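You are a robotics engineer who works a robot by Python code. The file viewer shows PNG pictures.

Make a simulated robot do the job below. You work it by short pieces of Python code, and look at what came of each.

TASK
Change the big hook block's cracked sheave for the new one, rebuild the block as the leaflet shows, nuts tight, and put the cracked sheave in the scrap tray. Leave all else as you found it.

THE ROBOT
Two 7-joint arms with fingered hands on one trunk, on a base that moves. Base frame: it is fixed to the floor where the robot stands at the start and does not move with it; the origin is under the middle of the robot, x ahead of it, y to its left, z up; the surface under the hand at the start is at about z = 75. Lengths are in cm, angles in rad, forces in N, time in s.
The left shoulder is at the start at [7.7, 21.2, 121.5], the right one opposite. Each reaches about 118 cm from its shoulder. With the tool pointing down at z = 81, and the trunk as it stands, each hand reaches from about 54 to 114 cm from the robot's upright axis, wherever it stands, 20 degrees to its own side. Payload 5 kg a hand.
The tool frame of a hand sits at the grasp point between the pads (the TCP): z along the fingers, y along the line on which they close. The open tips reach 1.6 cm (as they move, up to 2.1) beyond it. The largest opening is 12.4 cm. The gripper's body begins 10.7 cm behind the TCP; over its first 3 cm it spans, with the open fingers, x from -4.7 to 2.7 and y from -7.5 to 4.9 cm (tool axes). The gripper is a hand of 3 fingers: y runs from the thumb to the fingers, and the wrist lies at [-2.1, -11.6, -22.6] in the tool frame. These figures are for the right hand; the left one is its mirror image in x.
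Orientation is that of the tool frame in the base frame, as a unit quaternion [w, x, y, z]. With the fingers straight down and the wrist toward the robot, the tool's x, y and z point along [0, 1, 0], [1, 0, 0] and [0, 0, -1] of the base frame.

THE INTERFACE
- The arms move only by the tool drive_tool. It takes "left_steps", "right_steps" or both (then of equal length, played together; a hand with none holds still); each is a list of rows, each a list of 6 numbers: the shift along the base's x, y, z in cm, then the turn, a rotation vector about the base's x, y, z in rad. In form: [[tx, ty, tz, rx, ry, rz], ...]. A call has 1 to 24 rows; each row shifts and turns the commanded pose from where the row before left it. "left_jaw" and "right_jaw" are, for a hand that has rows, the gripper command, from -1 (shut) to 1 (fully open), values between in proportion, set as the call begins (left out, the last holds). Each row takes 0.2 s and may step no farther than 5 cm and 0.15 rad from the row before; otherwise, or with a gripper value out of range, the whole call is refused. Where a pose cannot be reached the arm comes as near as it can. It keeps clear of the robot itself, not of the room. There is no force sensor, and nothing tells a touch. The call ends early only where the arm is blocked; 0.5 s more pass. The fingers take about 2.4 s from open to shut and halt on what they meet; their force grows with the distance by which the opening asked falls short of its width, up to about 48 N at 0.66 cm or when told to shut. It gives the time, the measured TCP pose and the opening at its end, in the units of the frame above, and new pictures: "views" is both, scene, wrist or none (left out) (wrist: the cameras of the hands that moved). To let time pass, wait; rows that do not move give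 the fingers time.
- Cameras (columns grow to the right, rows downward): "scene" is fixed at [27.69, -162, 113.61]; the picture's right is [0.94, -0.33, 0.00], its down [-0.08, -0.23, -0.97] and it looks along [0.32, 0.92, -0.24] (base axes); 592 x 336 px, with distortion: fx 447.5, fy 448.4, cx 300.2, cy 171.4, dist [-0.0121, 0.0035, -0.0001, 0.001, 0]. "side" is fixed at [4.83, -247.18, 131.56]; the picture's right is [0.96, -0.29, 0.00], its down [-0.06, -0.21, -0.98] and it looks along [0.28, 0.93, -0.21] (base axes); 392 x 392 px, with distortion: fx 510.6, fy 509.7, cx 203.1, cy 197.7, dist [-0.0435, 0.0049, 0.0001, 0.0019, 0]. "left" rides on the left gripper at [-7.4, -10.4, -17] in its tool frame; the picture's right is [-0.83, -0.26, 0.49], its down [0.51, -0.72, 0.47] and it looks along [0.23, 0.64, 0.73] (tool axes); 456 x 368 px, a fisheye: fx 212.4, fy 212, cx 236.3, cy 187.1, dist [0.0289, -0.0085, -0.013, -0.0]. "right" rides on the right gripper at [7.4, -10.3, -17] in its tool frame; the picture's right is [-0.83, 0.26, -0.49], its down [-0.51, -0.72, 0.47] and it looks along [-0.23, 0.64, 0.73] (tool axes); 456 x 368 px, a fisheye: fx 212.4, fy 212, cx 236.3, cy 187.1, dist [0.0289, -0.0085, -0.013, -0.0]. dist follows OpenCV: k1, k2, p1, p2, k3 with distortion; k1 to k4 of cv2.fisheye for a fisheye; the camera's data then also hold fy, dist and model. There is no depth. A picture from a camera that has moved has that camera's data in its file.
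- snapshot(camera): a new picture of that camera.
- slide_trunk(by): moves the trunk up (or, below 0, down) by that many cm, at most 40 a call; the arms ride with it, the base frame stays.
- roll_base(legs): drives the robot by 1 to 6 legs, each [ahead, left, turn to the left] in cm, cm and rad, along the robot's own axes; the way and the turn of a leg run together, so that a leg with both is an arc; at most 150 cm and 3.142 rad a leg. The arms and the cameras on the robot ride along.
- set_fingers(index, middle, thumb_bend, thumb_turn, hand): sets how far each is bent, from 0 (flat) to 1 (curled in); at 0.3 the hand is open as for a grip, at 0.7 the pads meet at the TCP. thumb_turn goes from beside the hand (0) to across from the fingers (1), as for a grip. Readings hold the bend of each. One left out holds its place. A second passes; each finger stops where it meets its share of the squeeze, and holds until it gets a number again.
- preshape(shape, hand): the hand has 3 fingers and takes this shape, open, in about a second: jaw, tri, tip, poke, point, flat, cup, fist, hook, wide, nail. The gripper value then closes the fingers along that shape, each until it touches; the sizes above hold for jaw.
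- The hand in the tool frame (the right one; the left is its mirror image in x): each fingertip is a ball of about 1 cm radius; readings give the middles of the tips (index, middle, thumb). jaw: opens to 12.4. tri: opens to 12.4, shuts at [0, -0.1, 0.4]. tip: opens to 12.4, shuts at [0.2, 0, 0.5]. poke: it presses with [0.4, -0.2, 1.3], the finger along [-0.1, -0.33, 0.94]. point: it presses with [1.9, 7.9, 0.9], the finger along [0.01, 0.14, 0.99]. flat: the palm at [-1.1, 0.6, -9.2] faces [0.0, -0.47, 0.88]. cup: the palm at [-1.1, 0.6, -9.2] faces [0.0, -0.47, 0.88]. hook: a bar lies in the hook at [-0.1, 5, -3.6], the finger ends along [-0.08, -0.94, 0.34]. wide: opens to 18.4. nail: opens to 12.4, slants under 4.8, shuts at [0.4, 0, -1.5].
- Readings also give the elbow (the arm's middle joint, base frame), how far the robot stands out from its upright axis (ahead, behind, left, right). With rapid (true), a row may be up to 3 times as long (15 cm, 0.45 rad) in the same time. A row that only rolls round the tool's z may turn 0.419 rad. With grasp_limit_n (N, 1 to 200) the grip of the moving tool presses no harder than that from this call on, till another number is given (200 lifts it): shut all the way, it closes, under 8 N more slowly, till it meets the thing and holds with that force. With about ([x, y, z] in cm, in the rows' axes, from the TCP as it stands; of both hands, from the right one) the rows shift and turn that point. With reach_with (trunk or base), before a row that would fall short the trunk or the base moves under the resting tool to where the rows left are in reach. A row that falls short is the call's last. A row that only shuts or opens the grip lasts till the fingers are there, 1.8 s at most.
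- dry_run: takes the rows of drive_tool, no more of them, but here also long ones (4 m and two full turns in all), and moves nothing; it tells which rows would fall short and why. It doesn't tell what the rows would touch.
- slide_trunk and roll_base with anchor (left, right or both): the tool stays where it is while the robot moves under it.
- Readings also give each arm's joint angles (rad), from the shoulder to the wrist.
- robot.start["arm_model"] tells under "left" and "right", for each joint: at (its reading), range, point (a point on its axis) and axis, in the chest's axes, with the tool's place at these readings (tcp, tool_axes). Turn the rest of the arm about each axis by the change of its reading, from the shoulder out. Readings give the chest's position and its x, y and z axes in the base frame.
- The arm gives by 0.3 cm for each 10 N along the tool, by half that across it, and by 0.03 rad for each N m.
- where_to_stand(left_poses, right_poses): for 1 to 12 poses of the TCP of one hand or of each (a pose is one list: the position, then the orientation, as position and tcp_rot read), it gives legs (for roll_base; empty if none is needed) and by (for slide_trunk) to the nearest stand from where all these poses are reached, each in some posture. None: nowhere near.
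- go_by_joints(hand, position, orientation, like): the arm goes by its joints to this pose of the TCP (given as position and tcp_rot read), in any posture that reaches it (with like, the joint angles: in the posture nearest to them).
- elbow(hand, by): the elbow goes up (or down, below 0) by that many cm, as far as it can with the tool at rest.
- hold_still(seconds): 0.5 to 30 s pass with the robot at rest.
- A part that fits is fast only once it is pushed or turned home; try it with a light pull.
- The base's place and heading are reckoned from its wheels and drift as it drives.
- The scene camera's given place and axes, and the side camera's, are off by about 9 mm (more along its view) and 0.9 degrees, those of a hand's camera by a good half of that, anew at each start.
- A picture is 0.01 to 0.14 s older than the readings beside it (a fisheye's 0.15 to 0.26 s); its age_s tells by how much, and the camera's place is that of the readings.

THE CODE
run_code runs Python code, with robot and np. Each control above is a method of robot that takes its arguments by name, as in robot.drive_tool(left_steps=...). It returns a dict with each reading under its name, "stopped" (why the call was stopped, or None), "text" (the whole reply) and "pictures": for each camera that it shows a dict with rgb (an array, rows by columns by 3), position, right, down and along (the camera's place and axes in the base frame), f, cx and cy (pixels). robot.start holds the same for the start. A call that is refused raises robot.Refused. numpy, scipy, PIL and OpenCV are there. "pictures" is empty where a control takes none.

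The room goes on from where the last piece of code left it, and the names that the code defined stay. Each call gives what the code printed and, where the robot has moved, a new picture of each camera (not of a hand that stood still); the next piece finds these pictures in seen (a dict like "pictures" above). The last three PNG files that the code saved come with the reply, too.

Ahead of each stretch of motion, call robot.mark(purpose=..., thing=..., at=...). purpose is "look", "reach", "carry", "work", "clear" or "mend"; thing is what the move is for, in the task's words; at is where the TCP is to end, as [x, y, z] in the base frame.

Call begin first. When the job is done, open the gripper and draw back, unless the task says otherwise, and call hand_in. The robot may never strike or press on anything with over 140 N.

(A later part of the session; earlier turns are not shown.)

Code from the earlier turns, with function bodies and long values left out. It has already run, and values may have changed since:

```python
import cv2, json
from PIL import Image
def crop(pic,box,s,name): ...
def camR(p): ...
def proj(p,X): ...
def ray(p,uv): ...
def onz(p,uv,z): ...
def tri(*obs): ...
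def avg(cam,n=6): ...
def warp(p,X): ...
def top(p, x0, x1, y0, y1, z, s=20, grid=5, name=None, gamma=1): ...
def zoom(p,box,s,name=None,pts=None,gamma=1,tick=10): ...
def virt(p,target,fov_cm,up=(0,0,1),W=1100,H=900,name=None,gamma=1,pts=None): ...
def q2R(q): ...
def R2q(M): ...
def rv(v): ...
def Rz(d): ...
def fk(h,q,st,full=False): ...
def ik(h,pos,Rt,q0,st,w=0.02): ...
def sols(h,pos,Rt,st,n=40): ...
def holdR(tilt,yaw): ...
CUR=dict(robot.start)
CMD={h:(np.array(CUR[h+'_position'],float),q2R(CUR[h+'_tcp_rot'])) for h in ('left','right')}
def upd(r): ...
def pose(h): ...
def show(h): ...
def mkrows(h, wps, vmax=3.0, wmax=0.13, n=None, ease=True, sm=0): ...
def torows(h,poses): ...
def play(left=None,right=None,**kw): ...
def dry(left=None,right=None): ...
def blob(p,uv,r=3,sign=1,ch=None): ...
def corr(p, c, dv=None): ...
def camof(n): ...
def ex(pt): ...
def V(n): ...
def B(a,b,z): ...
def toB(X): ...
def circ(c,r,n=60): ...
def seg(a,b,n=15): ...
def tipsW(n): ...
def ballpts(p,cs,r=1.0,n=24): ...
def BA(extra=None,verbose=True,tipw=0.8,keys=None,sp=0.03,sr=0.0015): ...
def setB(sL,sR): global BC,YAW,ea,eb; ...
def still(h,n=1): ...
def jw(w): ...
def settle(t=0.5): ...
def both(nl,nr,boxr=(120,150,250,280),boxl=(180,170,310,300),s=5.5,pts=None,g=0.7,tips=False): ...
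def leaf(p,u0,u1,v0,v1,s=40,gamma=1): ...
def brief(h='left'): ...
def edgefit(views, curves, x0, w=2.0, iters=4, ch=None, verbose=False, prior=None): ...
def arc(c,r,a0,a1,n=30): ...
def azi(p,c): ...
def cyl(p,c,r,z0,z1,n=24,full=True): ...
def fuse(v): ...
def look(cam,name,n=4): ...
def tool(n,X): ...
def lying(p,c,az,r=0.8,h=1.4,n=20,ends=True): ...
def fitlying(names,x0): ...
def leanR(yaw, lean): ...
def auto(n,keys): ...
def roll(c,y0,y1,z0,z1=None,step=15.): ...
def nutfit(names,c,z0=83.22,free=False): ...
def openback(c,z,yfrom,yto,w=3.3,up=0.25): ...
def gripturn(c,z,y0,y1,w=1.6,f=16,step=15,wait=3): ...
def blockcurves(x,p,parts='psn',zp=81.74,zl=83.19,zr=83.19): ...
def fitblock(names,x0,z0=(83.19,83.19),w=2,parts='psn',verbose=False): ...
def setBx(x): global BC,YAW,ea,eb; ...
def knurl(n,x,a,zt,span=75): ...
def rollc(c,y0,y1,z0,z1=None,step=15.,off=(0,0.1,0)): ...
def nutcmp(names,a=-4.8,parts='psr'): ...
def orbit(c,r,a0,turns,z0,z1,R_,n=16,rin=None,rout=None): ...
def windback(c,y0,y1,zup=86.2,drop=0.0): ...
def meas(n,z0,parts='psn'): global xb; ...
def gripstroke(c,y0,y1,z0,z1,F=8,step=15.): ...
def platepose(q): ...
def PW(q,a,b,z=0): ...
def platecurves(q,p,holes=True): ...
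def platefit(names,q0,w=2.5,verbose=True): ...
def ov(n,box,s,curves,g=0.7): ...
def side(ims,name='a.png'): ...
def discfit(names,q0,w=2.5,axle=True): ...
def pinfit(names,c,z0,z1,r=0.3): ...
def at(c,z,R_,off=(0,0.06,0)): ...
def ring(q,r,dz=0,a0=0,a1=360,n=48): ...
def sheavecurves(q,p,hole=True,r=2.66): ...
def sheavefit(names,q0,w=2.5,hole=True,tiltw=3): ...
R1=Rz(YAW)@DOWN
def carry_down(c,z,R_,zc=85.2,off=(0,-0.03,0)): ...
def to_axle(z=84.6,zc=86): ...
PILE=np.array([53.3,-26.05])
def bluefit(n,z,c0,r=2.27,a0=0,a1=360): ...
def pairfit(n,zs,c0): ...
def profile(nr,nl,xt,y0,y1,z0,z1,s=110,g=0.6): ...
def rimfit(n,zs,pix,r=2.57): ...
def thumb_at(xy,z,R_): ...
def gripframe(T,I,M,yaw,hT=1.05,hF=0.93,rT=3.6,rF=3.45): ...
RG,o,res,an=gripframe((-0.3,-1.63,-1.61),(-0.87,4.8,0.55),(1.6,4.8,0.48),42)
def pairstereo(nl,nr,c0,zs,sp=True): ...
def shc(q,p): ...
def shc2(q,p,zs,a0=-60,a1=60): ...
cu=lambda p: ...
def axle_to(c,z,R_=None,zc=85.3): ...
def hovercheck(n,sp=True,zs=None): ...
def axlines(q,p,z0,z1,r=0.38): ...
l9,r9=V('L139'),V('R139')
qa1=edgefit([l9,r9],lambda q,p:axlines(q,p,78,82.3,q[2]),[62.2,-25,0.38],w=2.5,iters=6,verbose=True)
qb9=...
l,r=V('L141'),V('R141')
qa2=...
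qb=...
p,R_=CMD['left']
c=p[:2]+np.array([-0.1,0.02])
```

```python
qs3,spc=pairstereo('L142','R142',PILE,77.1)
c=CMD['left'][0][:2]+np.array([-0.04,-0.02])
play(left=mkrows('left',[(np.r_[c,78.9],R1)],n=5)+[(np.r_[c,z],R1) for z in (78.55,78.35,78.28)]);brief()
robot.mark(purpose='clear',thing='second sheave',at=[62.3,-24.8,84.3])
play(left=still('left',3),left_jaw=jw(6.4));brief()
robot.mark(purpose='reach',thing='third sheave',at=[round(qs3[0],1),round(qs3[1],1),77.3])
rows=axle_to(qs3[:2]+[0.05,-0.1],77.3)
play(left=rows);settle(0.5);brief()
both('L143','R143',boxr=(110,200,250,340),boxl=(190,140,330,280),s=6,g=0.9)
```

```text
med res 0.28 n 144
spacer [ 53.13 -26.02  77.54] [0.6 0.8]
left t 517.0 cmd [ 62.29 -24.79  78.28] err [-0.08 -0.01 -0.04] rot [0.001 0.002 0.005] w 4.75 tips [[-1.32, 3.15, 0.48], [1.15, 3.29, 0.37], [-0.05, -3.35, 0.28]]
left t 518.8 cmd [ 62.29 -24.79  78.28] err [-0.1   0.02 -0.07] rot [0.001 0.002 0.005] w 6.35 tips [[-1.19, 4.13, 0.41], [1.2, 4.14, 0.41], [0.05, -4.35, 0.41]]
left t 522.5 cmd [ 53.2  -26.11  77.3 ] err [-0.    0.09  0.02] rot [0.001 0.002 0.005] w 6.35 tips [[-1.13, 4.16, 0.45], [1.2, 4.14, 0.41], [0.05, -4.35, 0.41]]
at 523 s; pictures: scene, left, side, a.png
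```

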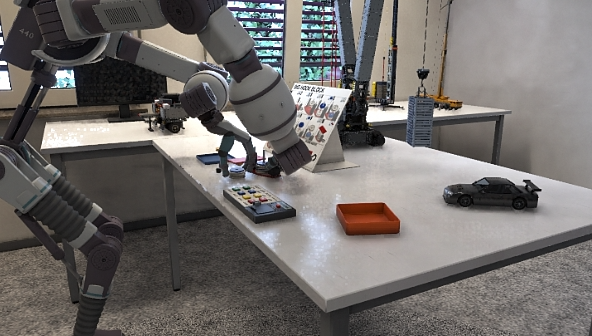

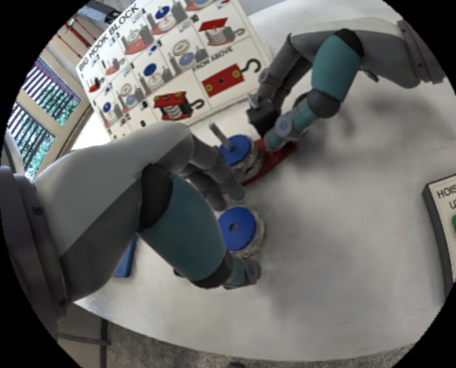

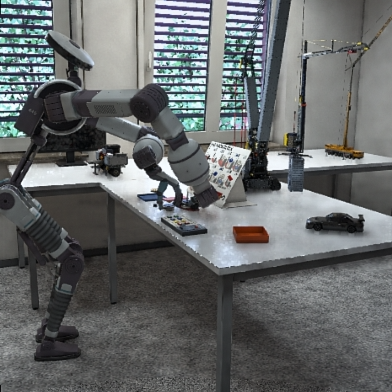

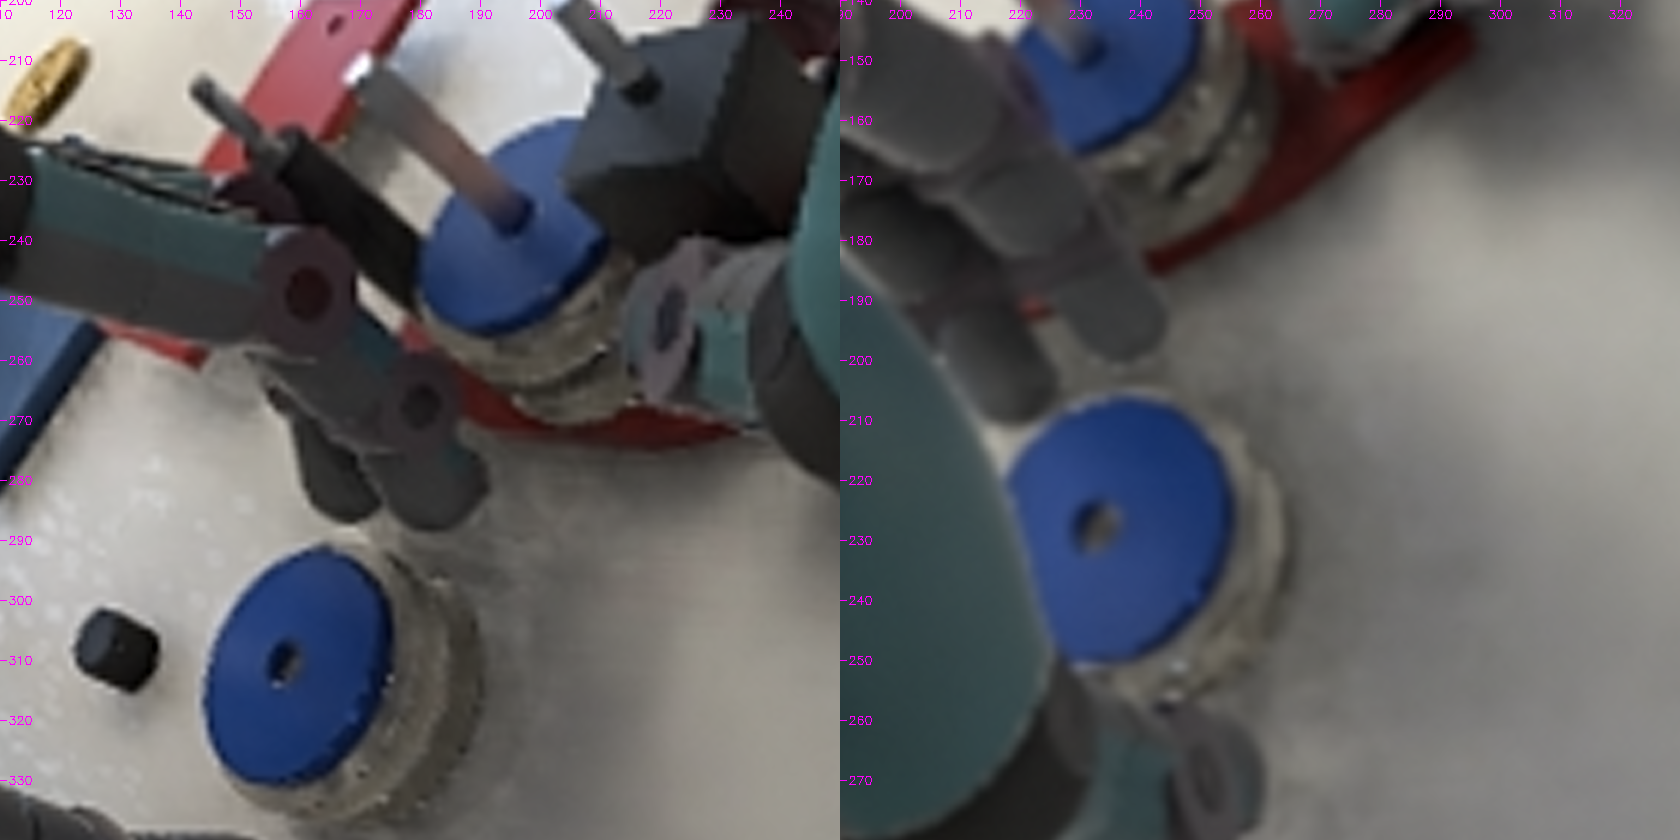

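```python
l9,r9=V('L143'),V('R143')
qa1=edgefit([l9,r9],lambda q,p:axlines(q,p,79.3,82.3,q[2]),[62.2,-24.8,0.38],w=2.5,iters=6,verbose=True);print('axle',qa1)
p,R_=CMD['left']
play(left=[(p+[-0.03,-0.03,-0.05],R_)]*3,left_jaw=-1,grasp_limit_n=4);brief()
robot.mark(purpose='carry',thing='third sheave',at=[62.3,-24.8,84.5])
AX=np.array([62.3,-24.8])
p,R_=CMD['left']
rows=[(p+[0,0,0.3],R_),(p+[0,0,1.0],R_)];CMD0=CMD['left'];CMD['left']=rows[-1];rows+=to_axle(84.6,85.4);CMD['left']=CMD0
play(left=rows);settle(0.6);brief()
qa=np.r_[qa1]
qs,qn=hovercheck(144)
l,r=V('L144'),V('R144')
qa2=edgefit([r],lambda q,p:axlines(q,p,79.5,81.2,0.38),qa1[:2],w=2.5,iters=6,verbose=True,prior=lambda q:[(q[1]-qa1[1])*5]);print(qa2)
qb=edgefit([l],lambda q,p:[arc(np.r_[q[:2],78.68],2.27,-130,-40,30)],qa1[:2],w=3,iters=6,verbose=True,ch=[-0.6,-0.4,1.0]);print('seated spacer',qb)
```

```text
med res 0.27 n 54
axle [ 62.25644597 -24.90950068   0.38806715]
left t 524.1 cmd [ 53.17 -26.14  77.25] err [-0.16  0.07  0.01] rot [0.    0.    0.005] w 4.6 tips [[-1.16, 3.23, 0.41], [1.23, 3.3, 0.55], [-0.1, -3.51, 0.37]]
left t 526.9 cmd [ 62.33 -24.79  84.6 ] err [-0.09 -0.01  0.04] rot [0.    0.    0.005] w 4.61 tips [[-1.22, 3.08, 0.47], [1.23, 3.3, 0.55], [-0.1, -3.51, 0.37]]
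med res 0.22 n 136
spacer [ 62.02 -24.84  85.06] [0.6 0.9]
med res 0.25 n 54
sheave [ 62.  -24.9]
med res 0.18 n 28
[ 62.17483601 -24.90291662]
med res 0.22 n 30
seated spacer [ 62.29298171 -24.947339  ]
at 527 s; pictures: scene, left, side, a.png
```

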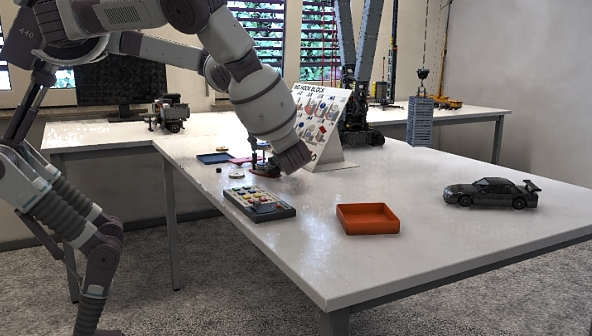

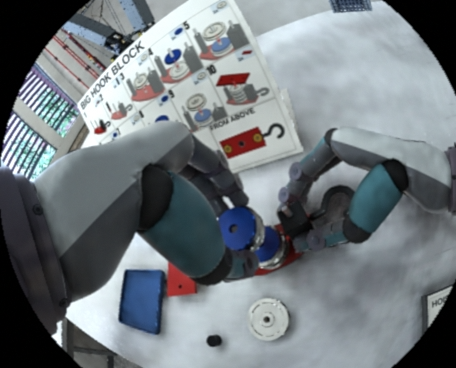

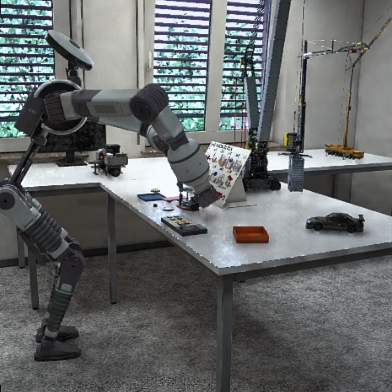

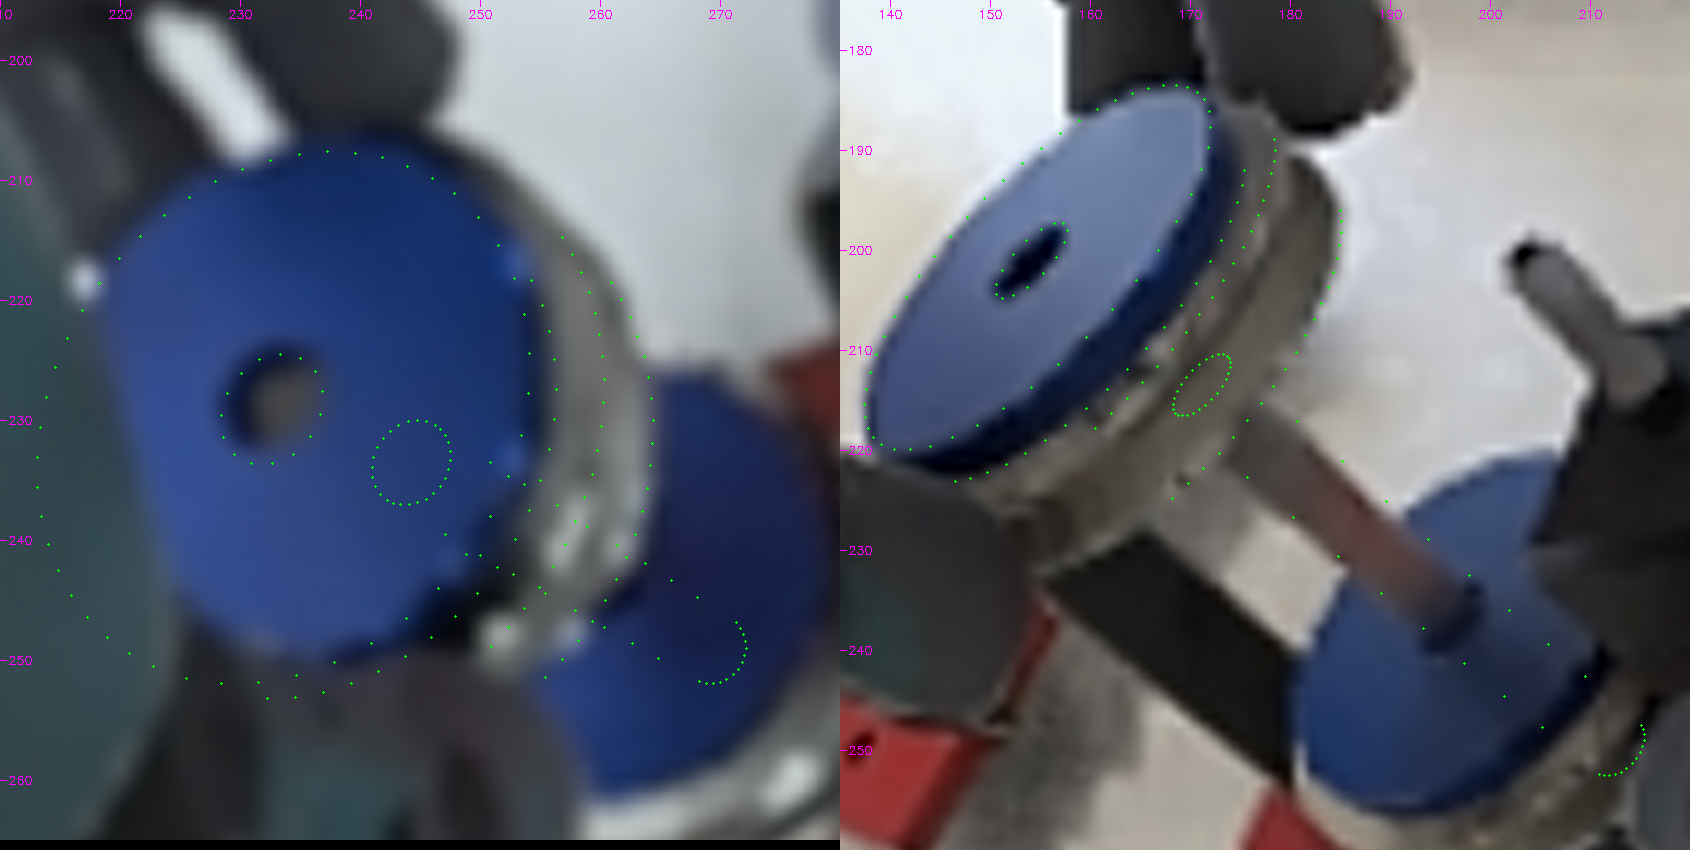

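```python
p,R_=CMD['left'];c=p[:2]+np.array([0.17,-0.02])
play(left=[(np.r_[0.4*c+0.6*p[:2],84.5],R1),(np.r_[c,84.35],R1),(np.r_[c,84.25],R1)]);settle(0.5);brief()
qs,qn=hovercheck(145)
r=V('R145')
qa2=edgefit([r],lambda q,p:axlines(q,p,79.5,81.2,0.38),qa1[:2],w=2.5,iters=6,verbose=True,prior=lambda q:[(q[1]-qa1[1])*5]);print(qa2)
e=qa2-(0.7*qs[:2]+0.3*qn);print('err',e)
if np.linalg.norm(e)<0.16:
    c=c+0.8*e
    play(left=[(np.r_[c,z],R1) for z in (84.1,83.9,83.65,83.4,83.15,82.9,82.6,82.3,82.0)]);settle(0.5);brief()
    both('L146','R146',boxr=(130,170,230,270),boxl=(200,185,300,285),s=8,g=0.9)
```

```text
left t 528.1 cmd [ 62.5  -24.81  84.25] err [-0.15  0.04  0.2 ] rot [0.001 0.002 0.005] w 4.62 tips [[-1.22, 3.08, 0.47], [1.23, 3.3, 0.55], [-0.11, -3.57, 0.35]]
med res 0.17 n 139
spacer [ 62.27 -24.72  84.71] [0.6 1.3]
med res 0.21 n 57
sheave [ 62.24 -24.82]
med res 0.13 n 28
[ 62.18066953 -24.90665227]
err [-0.07892928 -0.15487806]
at 528 s; pictures: scene, left, side, a.png
```

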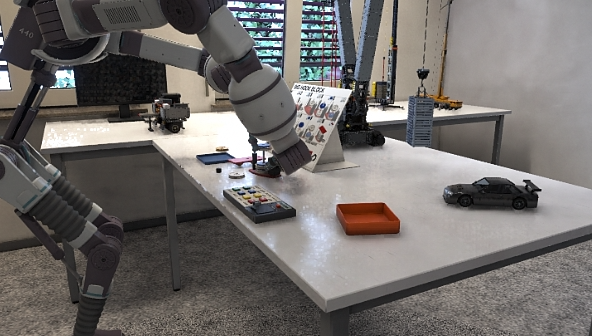

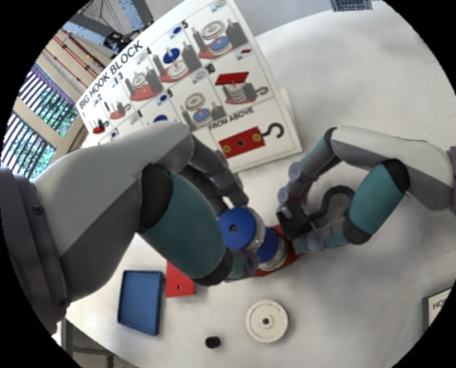

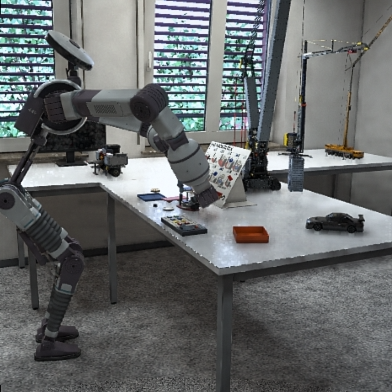

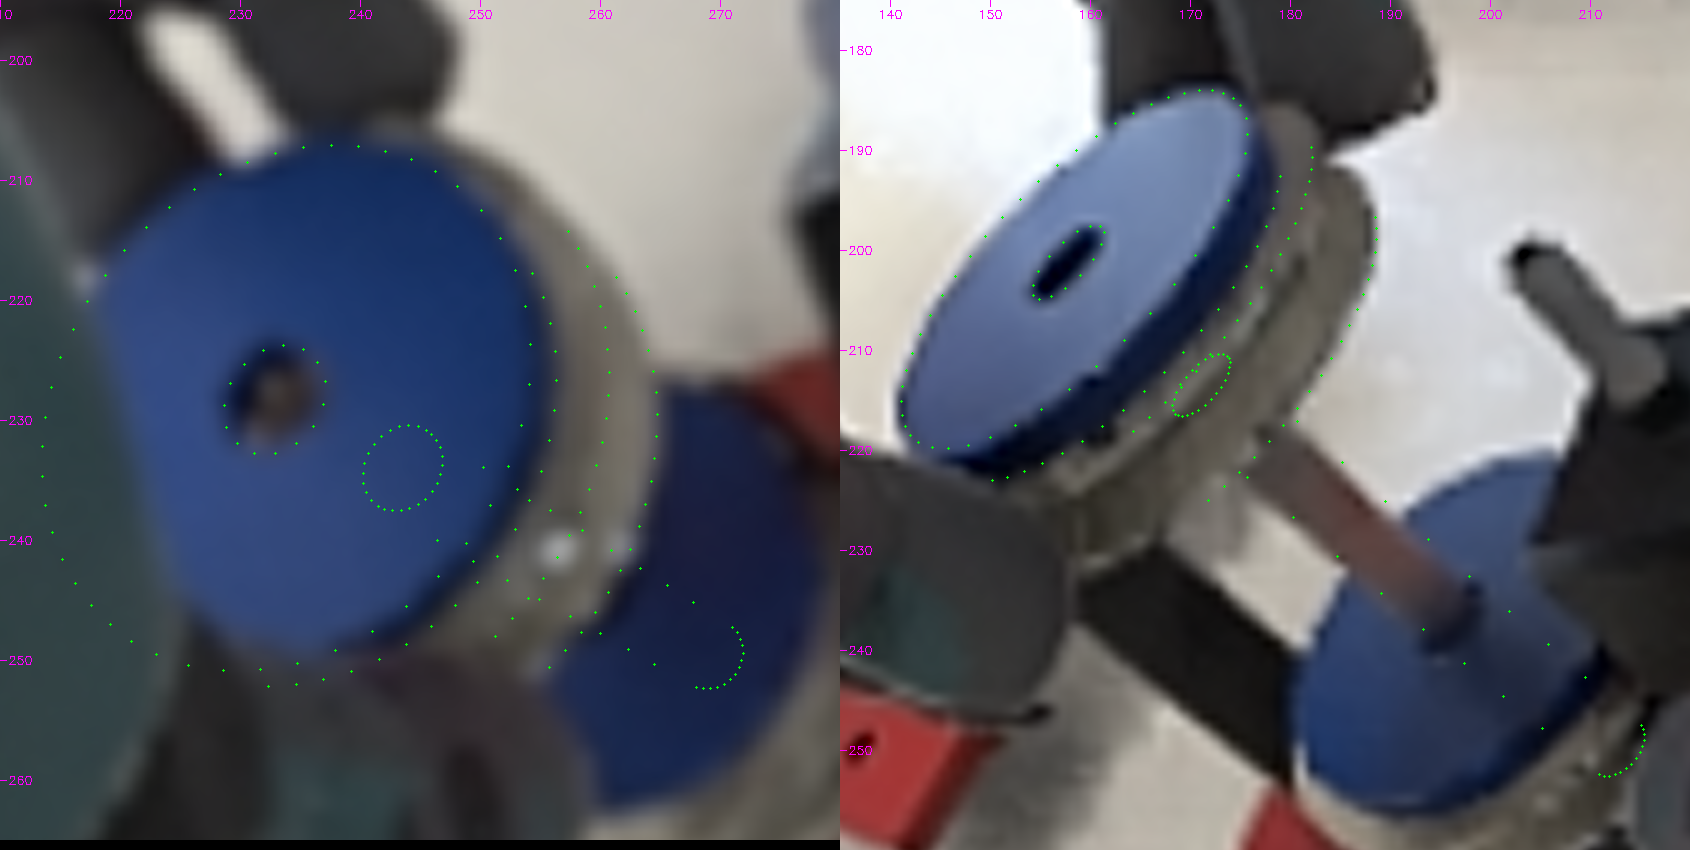

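```python
c=CMD['left'][0][:2]+np.array([-0.08,-0.08])
play(left=[(np.r_[c,z],R1) for z in (84.15,83.95,83.7,83.45,83.2,82.9,82.6,82.3,82.0)]);settle(0.5);brief()
both('L146','R146',boxr=(130,170,230,270),boxl=(200,185,300,285),s=8,g=0.9)
```

```text
left t 530.9 cmd [ 62.42 -24.89  82.  ] err [-0.06  0.02  0.13] rot [0.    0.    0.005] w 4.68 tips [[-1.21, 3.04, 0.53], [1.23, 3.3, 0.55], [-0.07, -3.52, 0.5]]
at 531 s; pictures: scene, left, side, a.png
```

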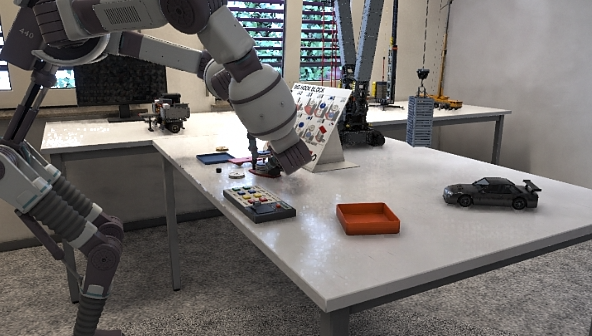

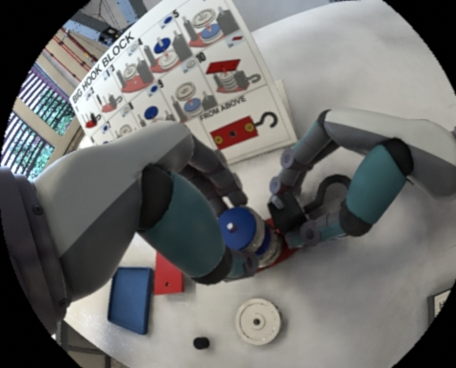

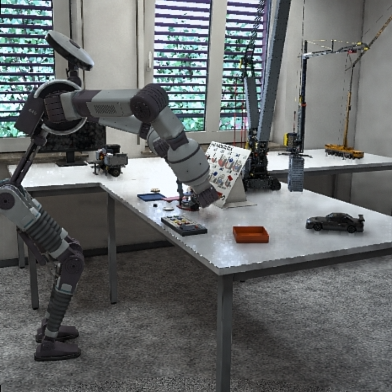

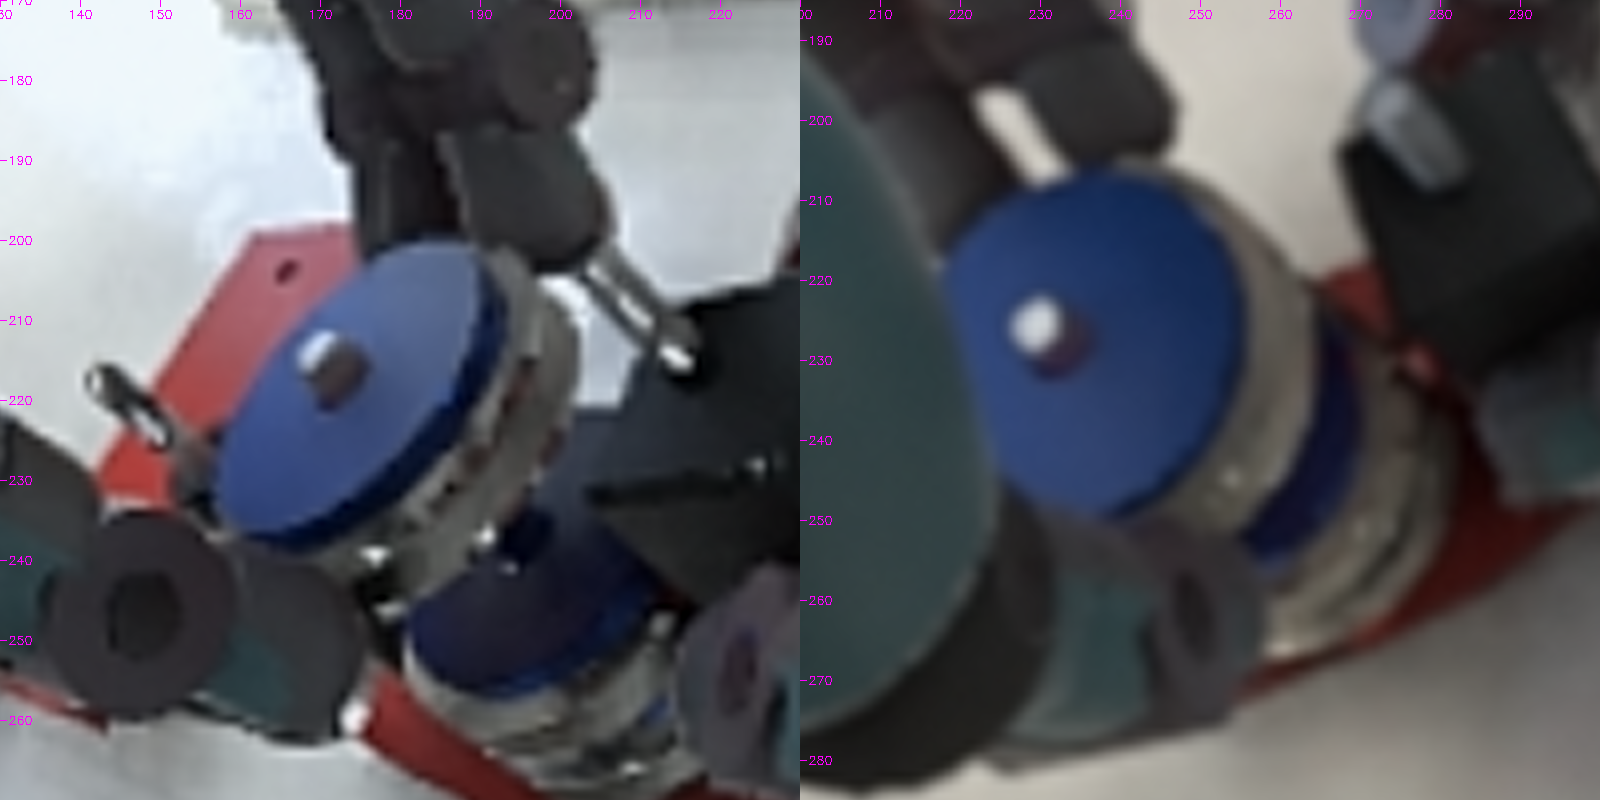

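```python
q4=sheavefit(['L146','R146'],[53.2,-26.05,76.1],tiltw=30)
c=CMD['left'][0][:2]+np.array([-0.06,0])
play(left=mkrows('left',[(np.r_[c,80.3],R1)],n=3)+[(np.r_[c,z],R1) for z in (80.0,79.8,79.73)]);brief()
robot.mark(purpose='clear',thing='third sheave',at=[62.3,-24.9,84.3])
play(left=still('left',3),left_jaw=jw(6.4));brief()
TF=np.array([(-0.92,4.8,0.58),(1.58,4.85,0.44),(-0.2,-1.68,-1.6)]);TFo=np.array([(-0.9,6.1,0.47),(1.61,5.9,0.39),(-0.3,-1.65,-1.59)])
def flatpose(c,yaw,ztab=75.1):
    R_=Rz(yaw-42)@RG;o_=Rz(yaw-42)@np.array([-0.887,-1.275,0]);return np.r_[c[:2],ztab]+o_,R_
l=V('L146');im=top(l,42,68,-36,-12,75.4,s=36,grid=2,gamma=0.8)
def dr(im,P,r,col,x1=68,y1=-12,s=36):
    for q in np.reshape(P,(-1,3)): cv2.circle(im,(int((y1-q[1])*s),int((x1-q[0])*s)),int(r*s),col,1)
for yaw,col in((26.6,(0,255,0)),(42,(255,255,0))):
    t,R_=flatpose(q4,yaw);dr(im,t+TFo@R_.T,1.0,col);dr(im,t+TF@R_.T,1.0,col)
Image.fromarray(im).save('a.png')
```

```text
med res 0.39 n 137
sheave [ 53.06 -25.9   75.95] tilt [-4.3  0.4] in tool [ 3.3  -8.76  6.14]
left t 532.5 cmd [ 62.36 -24.89  79.73] err [-0.11 -0.   -0.04] rot [0.    0.    0.005] w 4.66 tips [[-1.21, 3.04, 0.53], [1.17, 3.24, 0.53], [-0.07, -3.52, 0.5]]
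left t 534.2 cmd [ 62.36 -24.89  79.73] err [-0.05 -0.03 -0.05] rot [0.001 0.002 0.005] w 6.3 tips [[-1.16, 4.13, 0.45], [1.26, 4.16, 0.44], [-0.01, -4.33, 0.43]]
at 534 s; pictures: scene, left, side, a.png
```

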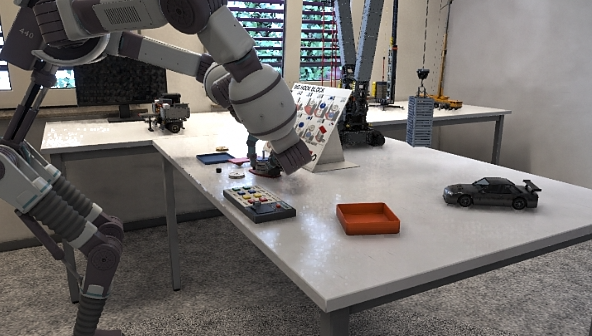

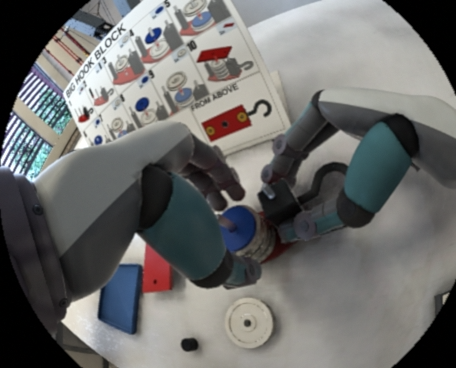

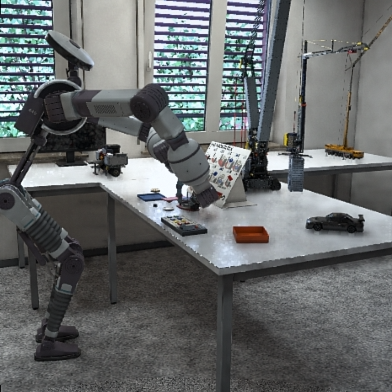

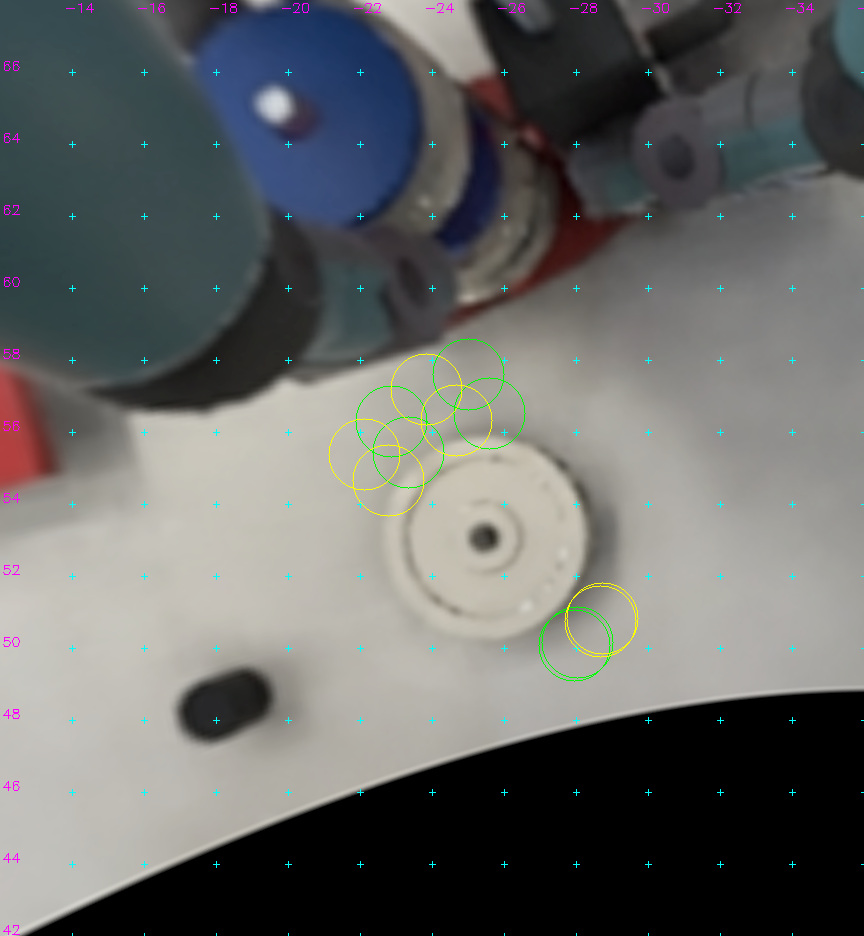

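```python
def flatfit(names,c0,zs=76.12):
    q=edgefit([V(n) for n in names],lambda q,p:[ring([q[0],q[1],zs,0,0],0.41,0,n=20)],list(c0[:2]),w=3,iters=6,verbose=True);return q
print(onz(V('L146'),np.array([258.5,321.5]),76.12))
S4=flatfit(['L146','R146'],[53.2,-26.0]);print(S4,flatfit(['L146'],S4),flatfit(['R146'],S4))
G4,R4=flatpose(S4,33);u4=np.array([np.cos(np.radians(33)),np.sin(np.radians(33)),0])
p=CMD['left'][0]
rows=mkrows('left',[(np.r_[p[:2],84.3],R1),(np.r_[p[:2]-[1.2,0.2],85.4],R1),(G4+[0,0,9.2]-0.4*u4,R4)],vmax=2.2,sm=1)
dry(left=rows+[(G4+[0,0,4]-0.4*u4,R4),(G4-[0,0,0.3],R4)])
robot.mark(purpose='reach',thing='top sheave',at=G4.round(1).tolist())
play(left=rows)
upd(robot.preshape(shape='nail',hand='left'))
play(left=mkrows('left',[(G4+[0,0,5.5]-0.4*u4,R4)],n=8),left_jaw=jw(1.0),grasp_limit_n=20);brief()
if CUR['left_grip_width']>1.5: play(left=still('left',2));brief()
upd(robot.set_fingers(index=0.37,middle=0.38,hand='left'));settle(1.0);show('left')
look('left','L147');look('right','R147')
```

```text
[ 53.20476636 -26.03398827  76.12      ]
med res 0.25 n 37
med res 0.23 n 20
med res 0.10 n 20
[ 53.09099967 -25.84130414] [ 53.17684196 -25.74950079] [ 53.08362215 -25.88525005]
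every row is in reach
left fingertips at the last pose, as now bent (base frame): [[56.0, -25.7, 75.6], [54.8, -23.7, 75.5], [48.6, -29.1, 73.1]]
left t 539.5 cmd [ 51.68 -27.18  80.6 ] err [-0.03 -0.01  0.03] rot [-0.003  0.005  0.001] w 1.65 tips [[-0.46, 1.59, -1.41], [1.34, -0.44, -5.67], [-0.26, -1.95, -1.56]]
left t 540.3 cmd [ 51.68 -27.18  80.6 ] err [-0.02 -0.01  0.04] rot [-0.003  0.005  0.001] w 1.08 tips [[-0.6, 1.49, -1.39], [1.34, -0.44, -5.67], [-0.29, -1.61, -1.56]]
left t 542.6 pos [ 51.65 -27.19  80.65] err [-0.03 -0.01  0.05] rot err [-0.003  0.005  0.001] w 4.75 tips [[-0.78, 4.39, 0.24], [1.4, 2.86, -1.56], [-0.29, -1.61, -1.56]] bend [0.49, 0.7, 0.99, 1.0] elbow [51.73, 2.6, 116.66] q [2.004, -0.33, -2.014, 1.7, 0.983, -2.002, 2.655]
at 543 s; pictures: scene, left, side
```

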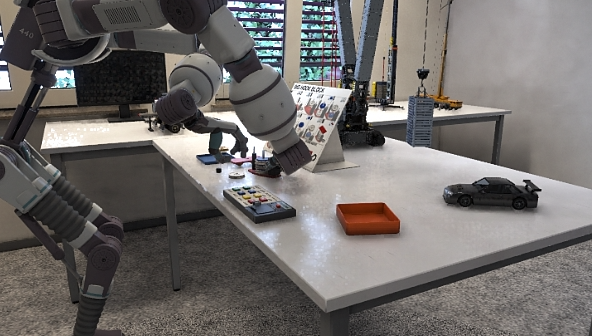

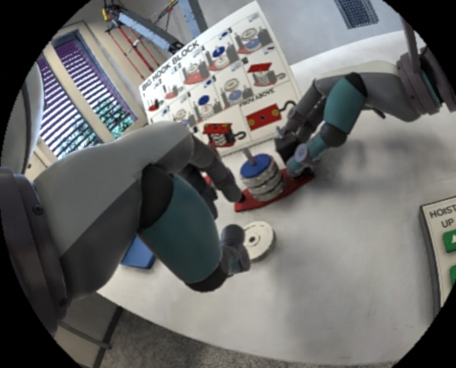

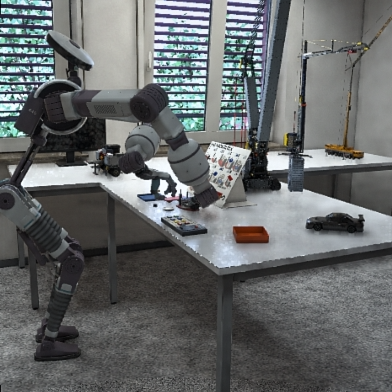

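```python
play(left=mkrows('left',[(G4+[0,0,2.0]-0.4*u4,R4)],n=10));settle(0.8);show('left')
look('left','L148');look('right','R148')
l=V('L148');r=V('R148')
S4b=flatfit(['L148','R148'],S4);print(S4b,flatfit(['L148'],S4b),flatfit(['R148'],S4b));print(tipsW('L148').round(2))
side([ov('L148',(190,170,290,270),8,sheavecurves([S4b[0],S4b[1],76.12,0,0],l,True,2.62)+[ballpts(l,tipsW('L148'))],0.9),ov('R148',(120,250,220,350),8,sheavecurves([S4b[0],S4b[1],76.12,0,0],r,True,2.62)+[ballpts(r,tipsW('L148'))],0.9)],'a.png')
```

```text
left t 545.8 pos [ 51.67 -27.09  76.99] err [-0.01  0.09 -0.11] rot err [-0.003  0.005  0.001] w 6.47 tips [[-0.79, 6.12, 0.52], [1.52, 5.89, 0.43], [-0.29, -1.61, -1.56]] bend [0.37, 0.38, 1.0, 1.0] elbow [51.14, 3.04, 112.7] q [1.915, -0.321, -2.037, 1.658, 0.897, -2.005, 2.634]
med res 0.24 n 40
med res 0.27 n 19
med res 0.16 n 20
[ 52.98824398 -25.89763266] [ 52.9663022  -25.92272371] [ 52.99930016 -25.90812432]
[[ 57.06 -24.48  78.31]
 [ 55.6  -22.67  78.26]
 [ 50.07 -28.4   78.01]]
at 546 s; pictures: scene, left, side, a.png
```

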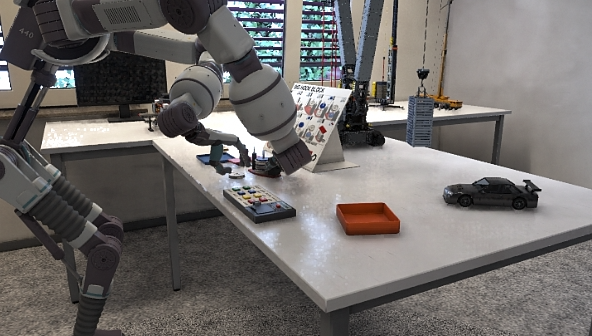

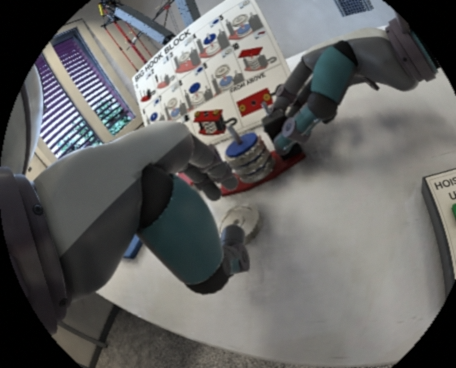

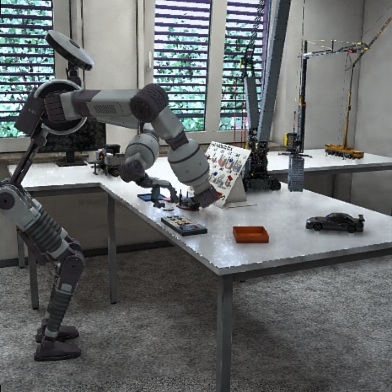

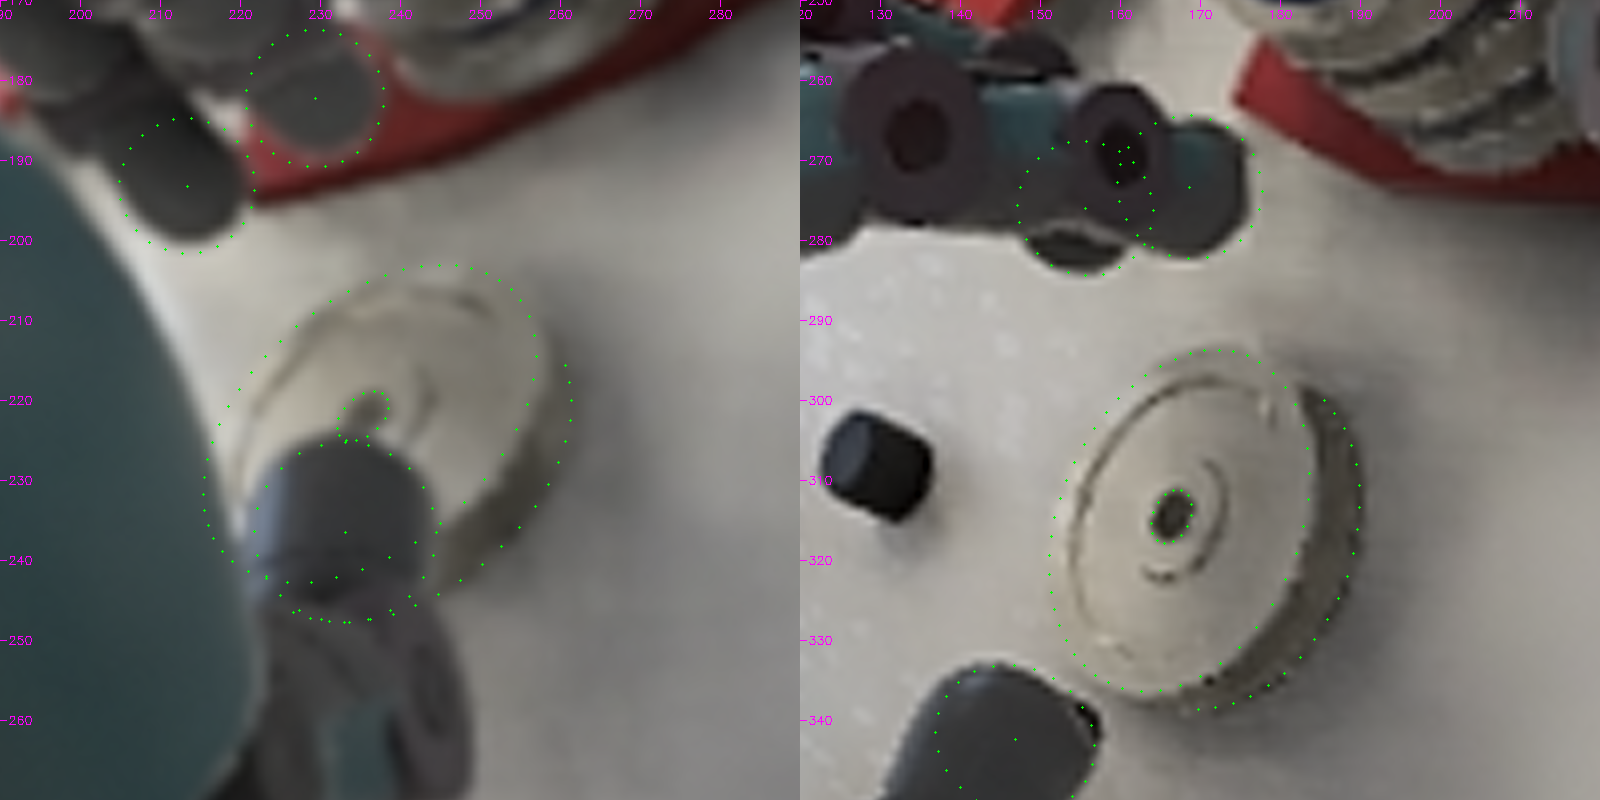

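```python
def flatgrip(zc):
    p,R_=CMD['left'];t=np.r_[p[:2],zc]
    play(left=mkrows('left',[(t,R_)],n=5),grasp_limit_n=4);brief()
    upd(robot.set_fingers(index=0.55,middle=0.55,hand='left'));brief()
    settle(0.8);brief()
    play(left=mkrows('left',[(t-[0,0,0.5],R_)],n=3),grasp_limit_n=9);brief()
    upd(robot.set_fingers(index=0.55,middle=0.55,hand='left'));brief()
flatgrip(75.35)
p,R_=CMD['left']
robot.mark(purpose='carry',thing='top sheave',at=[61.1,-26.0,84.0])
play(left=[(p+[0,0,z],R_) for z in (0.2,0.45,0.75,1.1,1.5,1.9,2.2)]);settle(0.5);show('left')
both('L149','R149',boxr=(110,250,210,350),boxl=(190,170,290,270),s=8,g=0.9)
```

```text
left t 547.2 cmd [ 51.68 -27.18  75.35] err [ 0.02  0.11 -0.06] rot [-0.003  0.005  0.001] w 6.47 tips [[-0.79, 6.12, 0.52], [1.52, 5.89, 0.43], [-0.29, -1.61, -1.56]]
left t 548.5 cmd [ 51.68 -27.18  75.35] err [ 0.05  0.08 -0.06] rot [-0.003  0.005  0.001] w 5.42 tips [[-0.99, 4.99, 0.7], [1.59, 4.95, 0.32], [-0.29, -1.61, -1.56]]
left t 549.3 cmd [ 51.68 -27.18  75.35] err [ 0.03  0.11 -0.02] rot [-0.003  0.005  0.001] w 5.35 tips [[-0.84, 4.79, 0.65], [1.56, 4.84, 0.51], [-0.29, -1.61, -1.56]]
left t 550.2 cmd [ 51.68 -27.18  74.85] err [-0.06  0.02  0.28] rot [ 0.007 -0.006  0.001] w 5.37 tips [[-0.75, 4.82, 0.63], [1.56, 4.84, 0.51], [-0.29, -1.61, -1.56]]
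left t 551.1 cmd [ 51.68 -27.18  74.85] err [-0.05  0.04  0.25] rot [ 0.004 -0.007  0.003] w 5.3 tips [[-0.86, 4.71, 0.68], [1.56, 4.84, 0.51], [-0.29, -1.61, -1.56]]
left t 553.4 pos [ 51.63 -27.08  76.94] err [-0.05  0.1  -0.11] rot err [-0.001  0.001 -0.   ] w 5.28 tips [[-0.86, 4.71, 0.68], [1.61, 4.73, 0.48], [-0.27, -1.72, -1.64]] bend [0.45, 0.46, 0.99, 1.0] elbow [51.12, 2.7, 112.77] q [1.92, -0.326, -2.04, 1.658, 0.902, -2.009, 2.637]
at 553 s; pictures: scene, left, side, a.png
```

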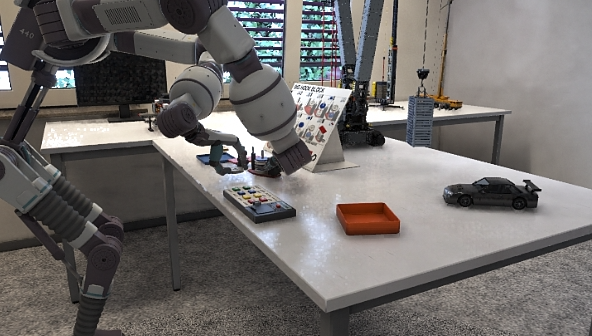

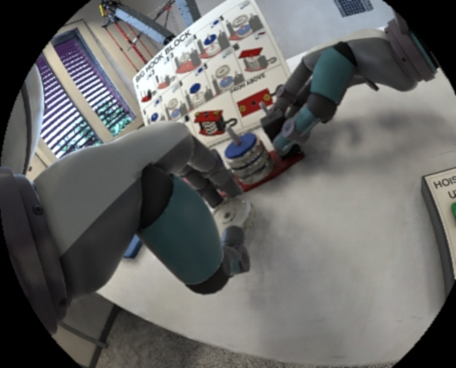

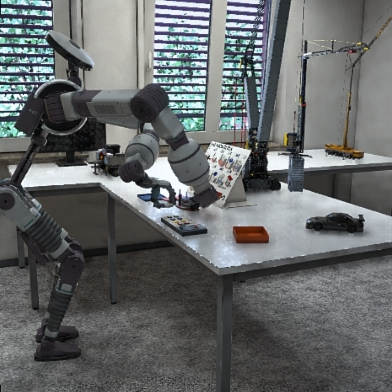

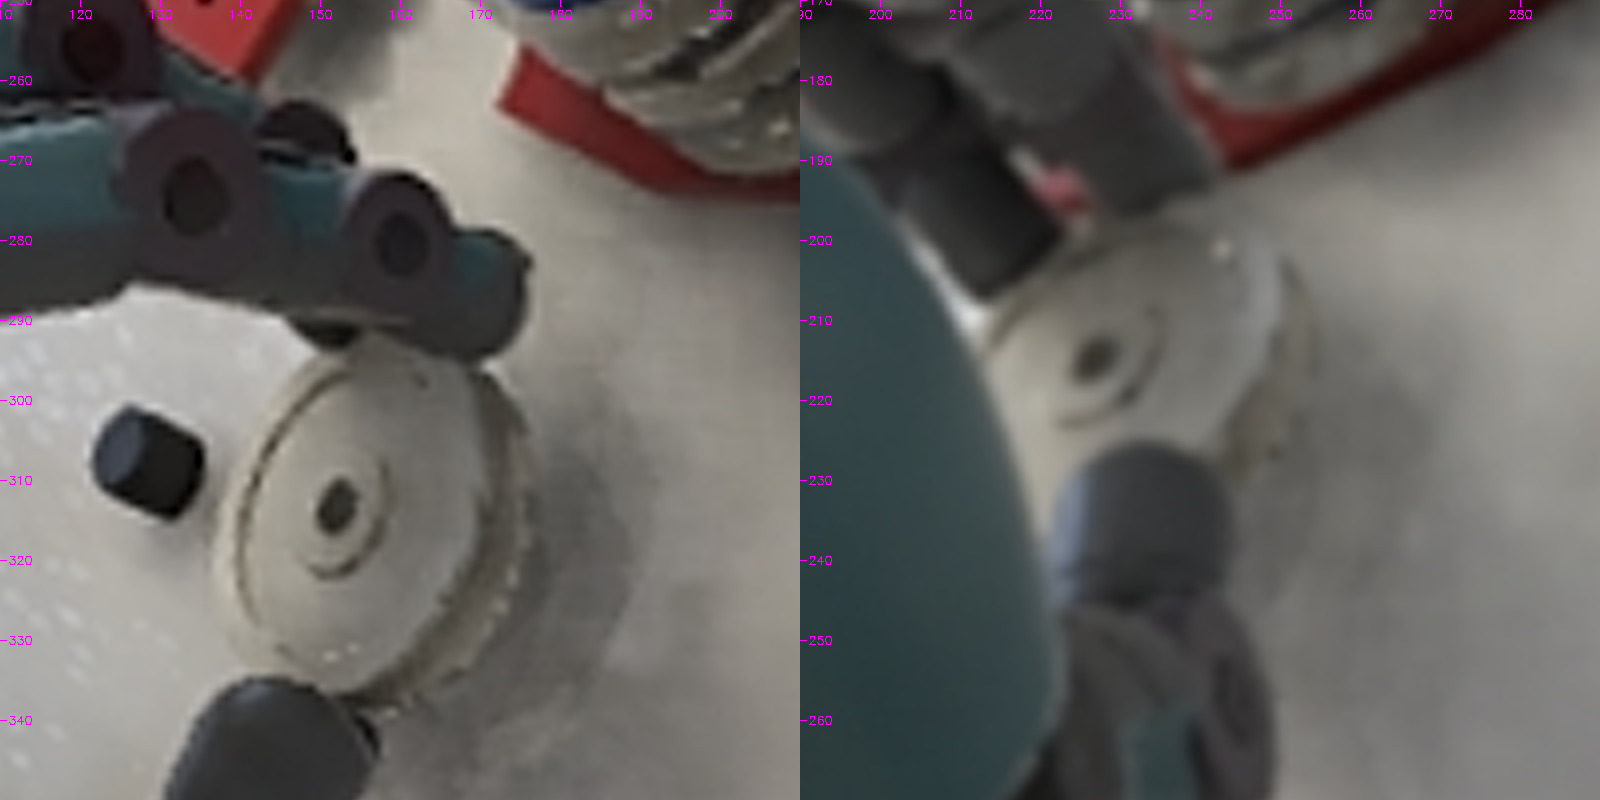

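```python
l,r=V('L149'),V('R149')
h=tri((l,np.array([227.,214.7])),(r,np.array([152.1,313.2])));print(h)
q4=sheavefit(['L149','R149'],list(h[0]),tiltw=3)
p,R_=CMD['left'];HC=R_.T@(q4[:3]-p);print(HC)
R5=Rz(26.6-33)@R_
AX=np.array([62.2,-24.88])
t=np.r_[AX,84.45]-R5@HC;d=t-p;uu=np.r_[d[:2]/np.linalg.norm(d[:2]),0]
rows=mkrows('left',[(p+[0,0,5],R_),(np.r_[(p+1.0*uu)[:2],t[2]+0.8],R_),(t-1.5*uu+[0,0,0.9],R5),(t,R5)],vmax=2.0,sm=1)
dry(left=rows+[(t-[0,0,3.4],R5)])
play(left=rows);settle(0.6);brief()
both('L150','R150',boxr=(120,160,230,270),boxl=(190,170,290,270),s=8,g=0.9)
```

```text
(array([ 52.62, -26.15,  77.92]), [[-0.2, -0.1], [0.2, 0.2]])
med res 0.32 n 124
sheave [ 52.59 -26.15  77.91] tilt [0.5 1.4] in tool [ 0.21  1.55 -0.47]
[ 0.35344984  1.5204684  -0.43195738]
every row is in reach
left fingertips at the last pose, as now bent (base frame): [[65.7, -24.5, 80.9], [64.5, -22.3, 81.1], [59.3, -27.0, 81.2]]
left t 556.5 cmd [ 61.18 -25.8   83.59] err [-0.08 -0.05  0.04] rot [ 0.001 -0.003  0.001] w 5.28 tips [[-0.86, 4.71, 0.68], [1.61, 4.73, 0.48], [-0.27, -1.63, -1.52]]
at 556 s; pictures: scene, left, side, a.png
```

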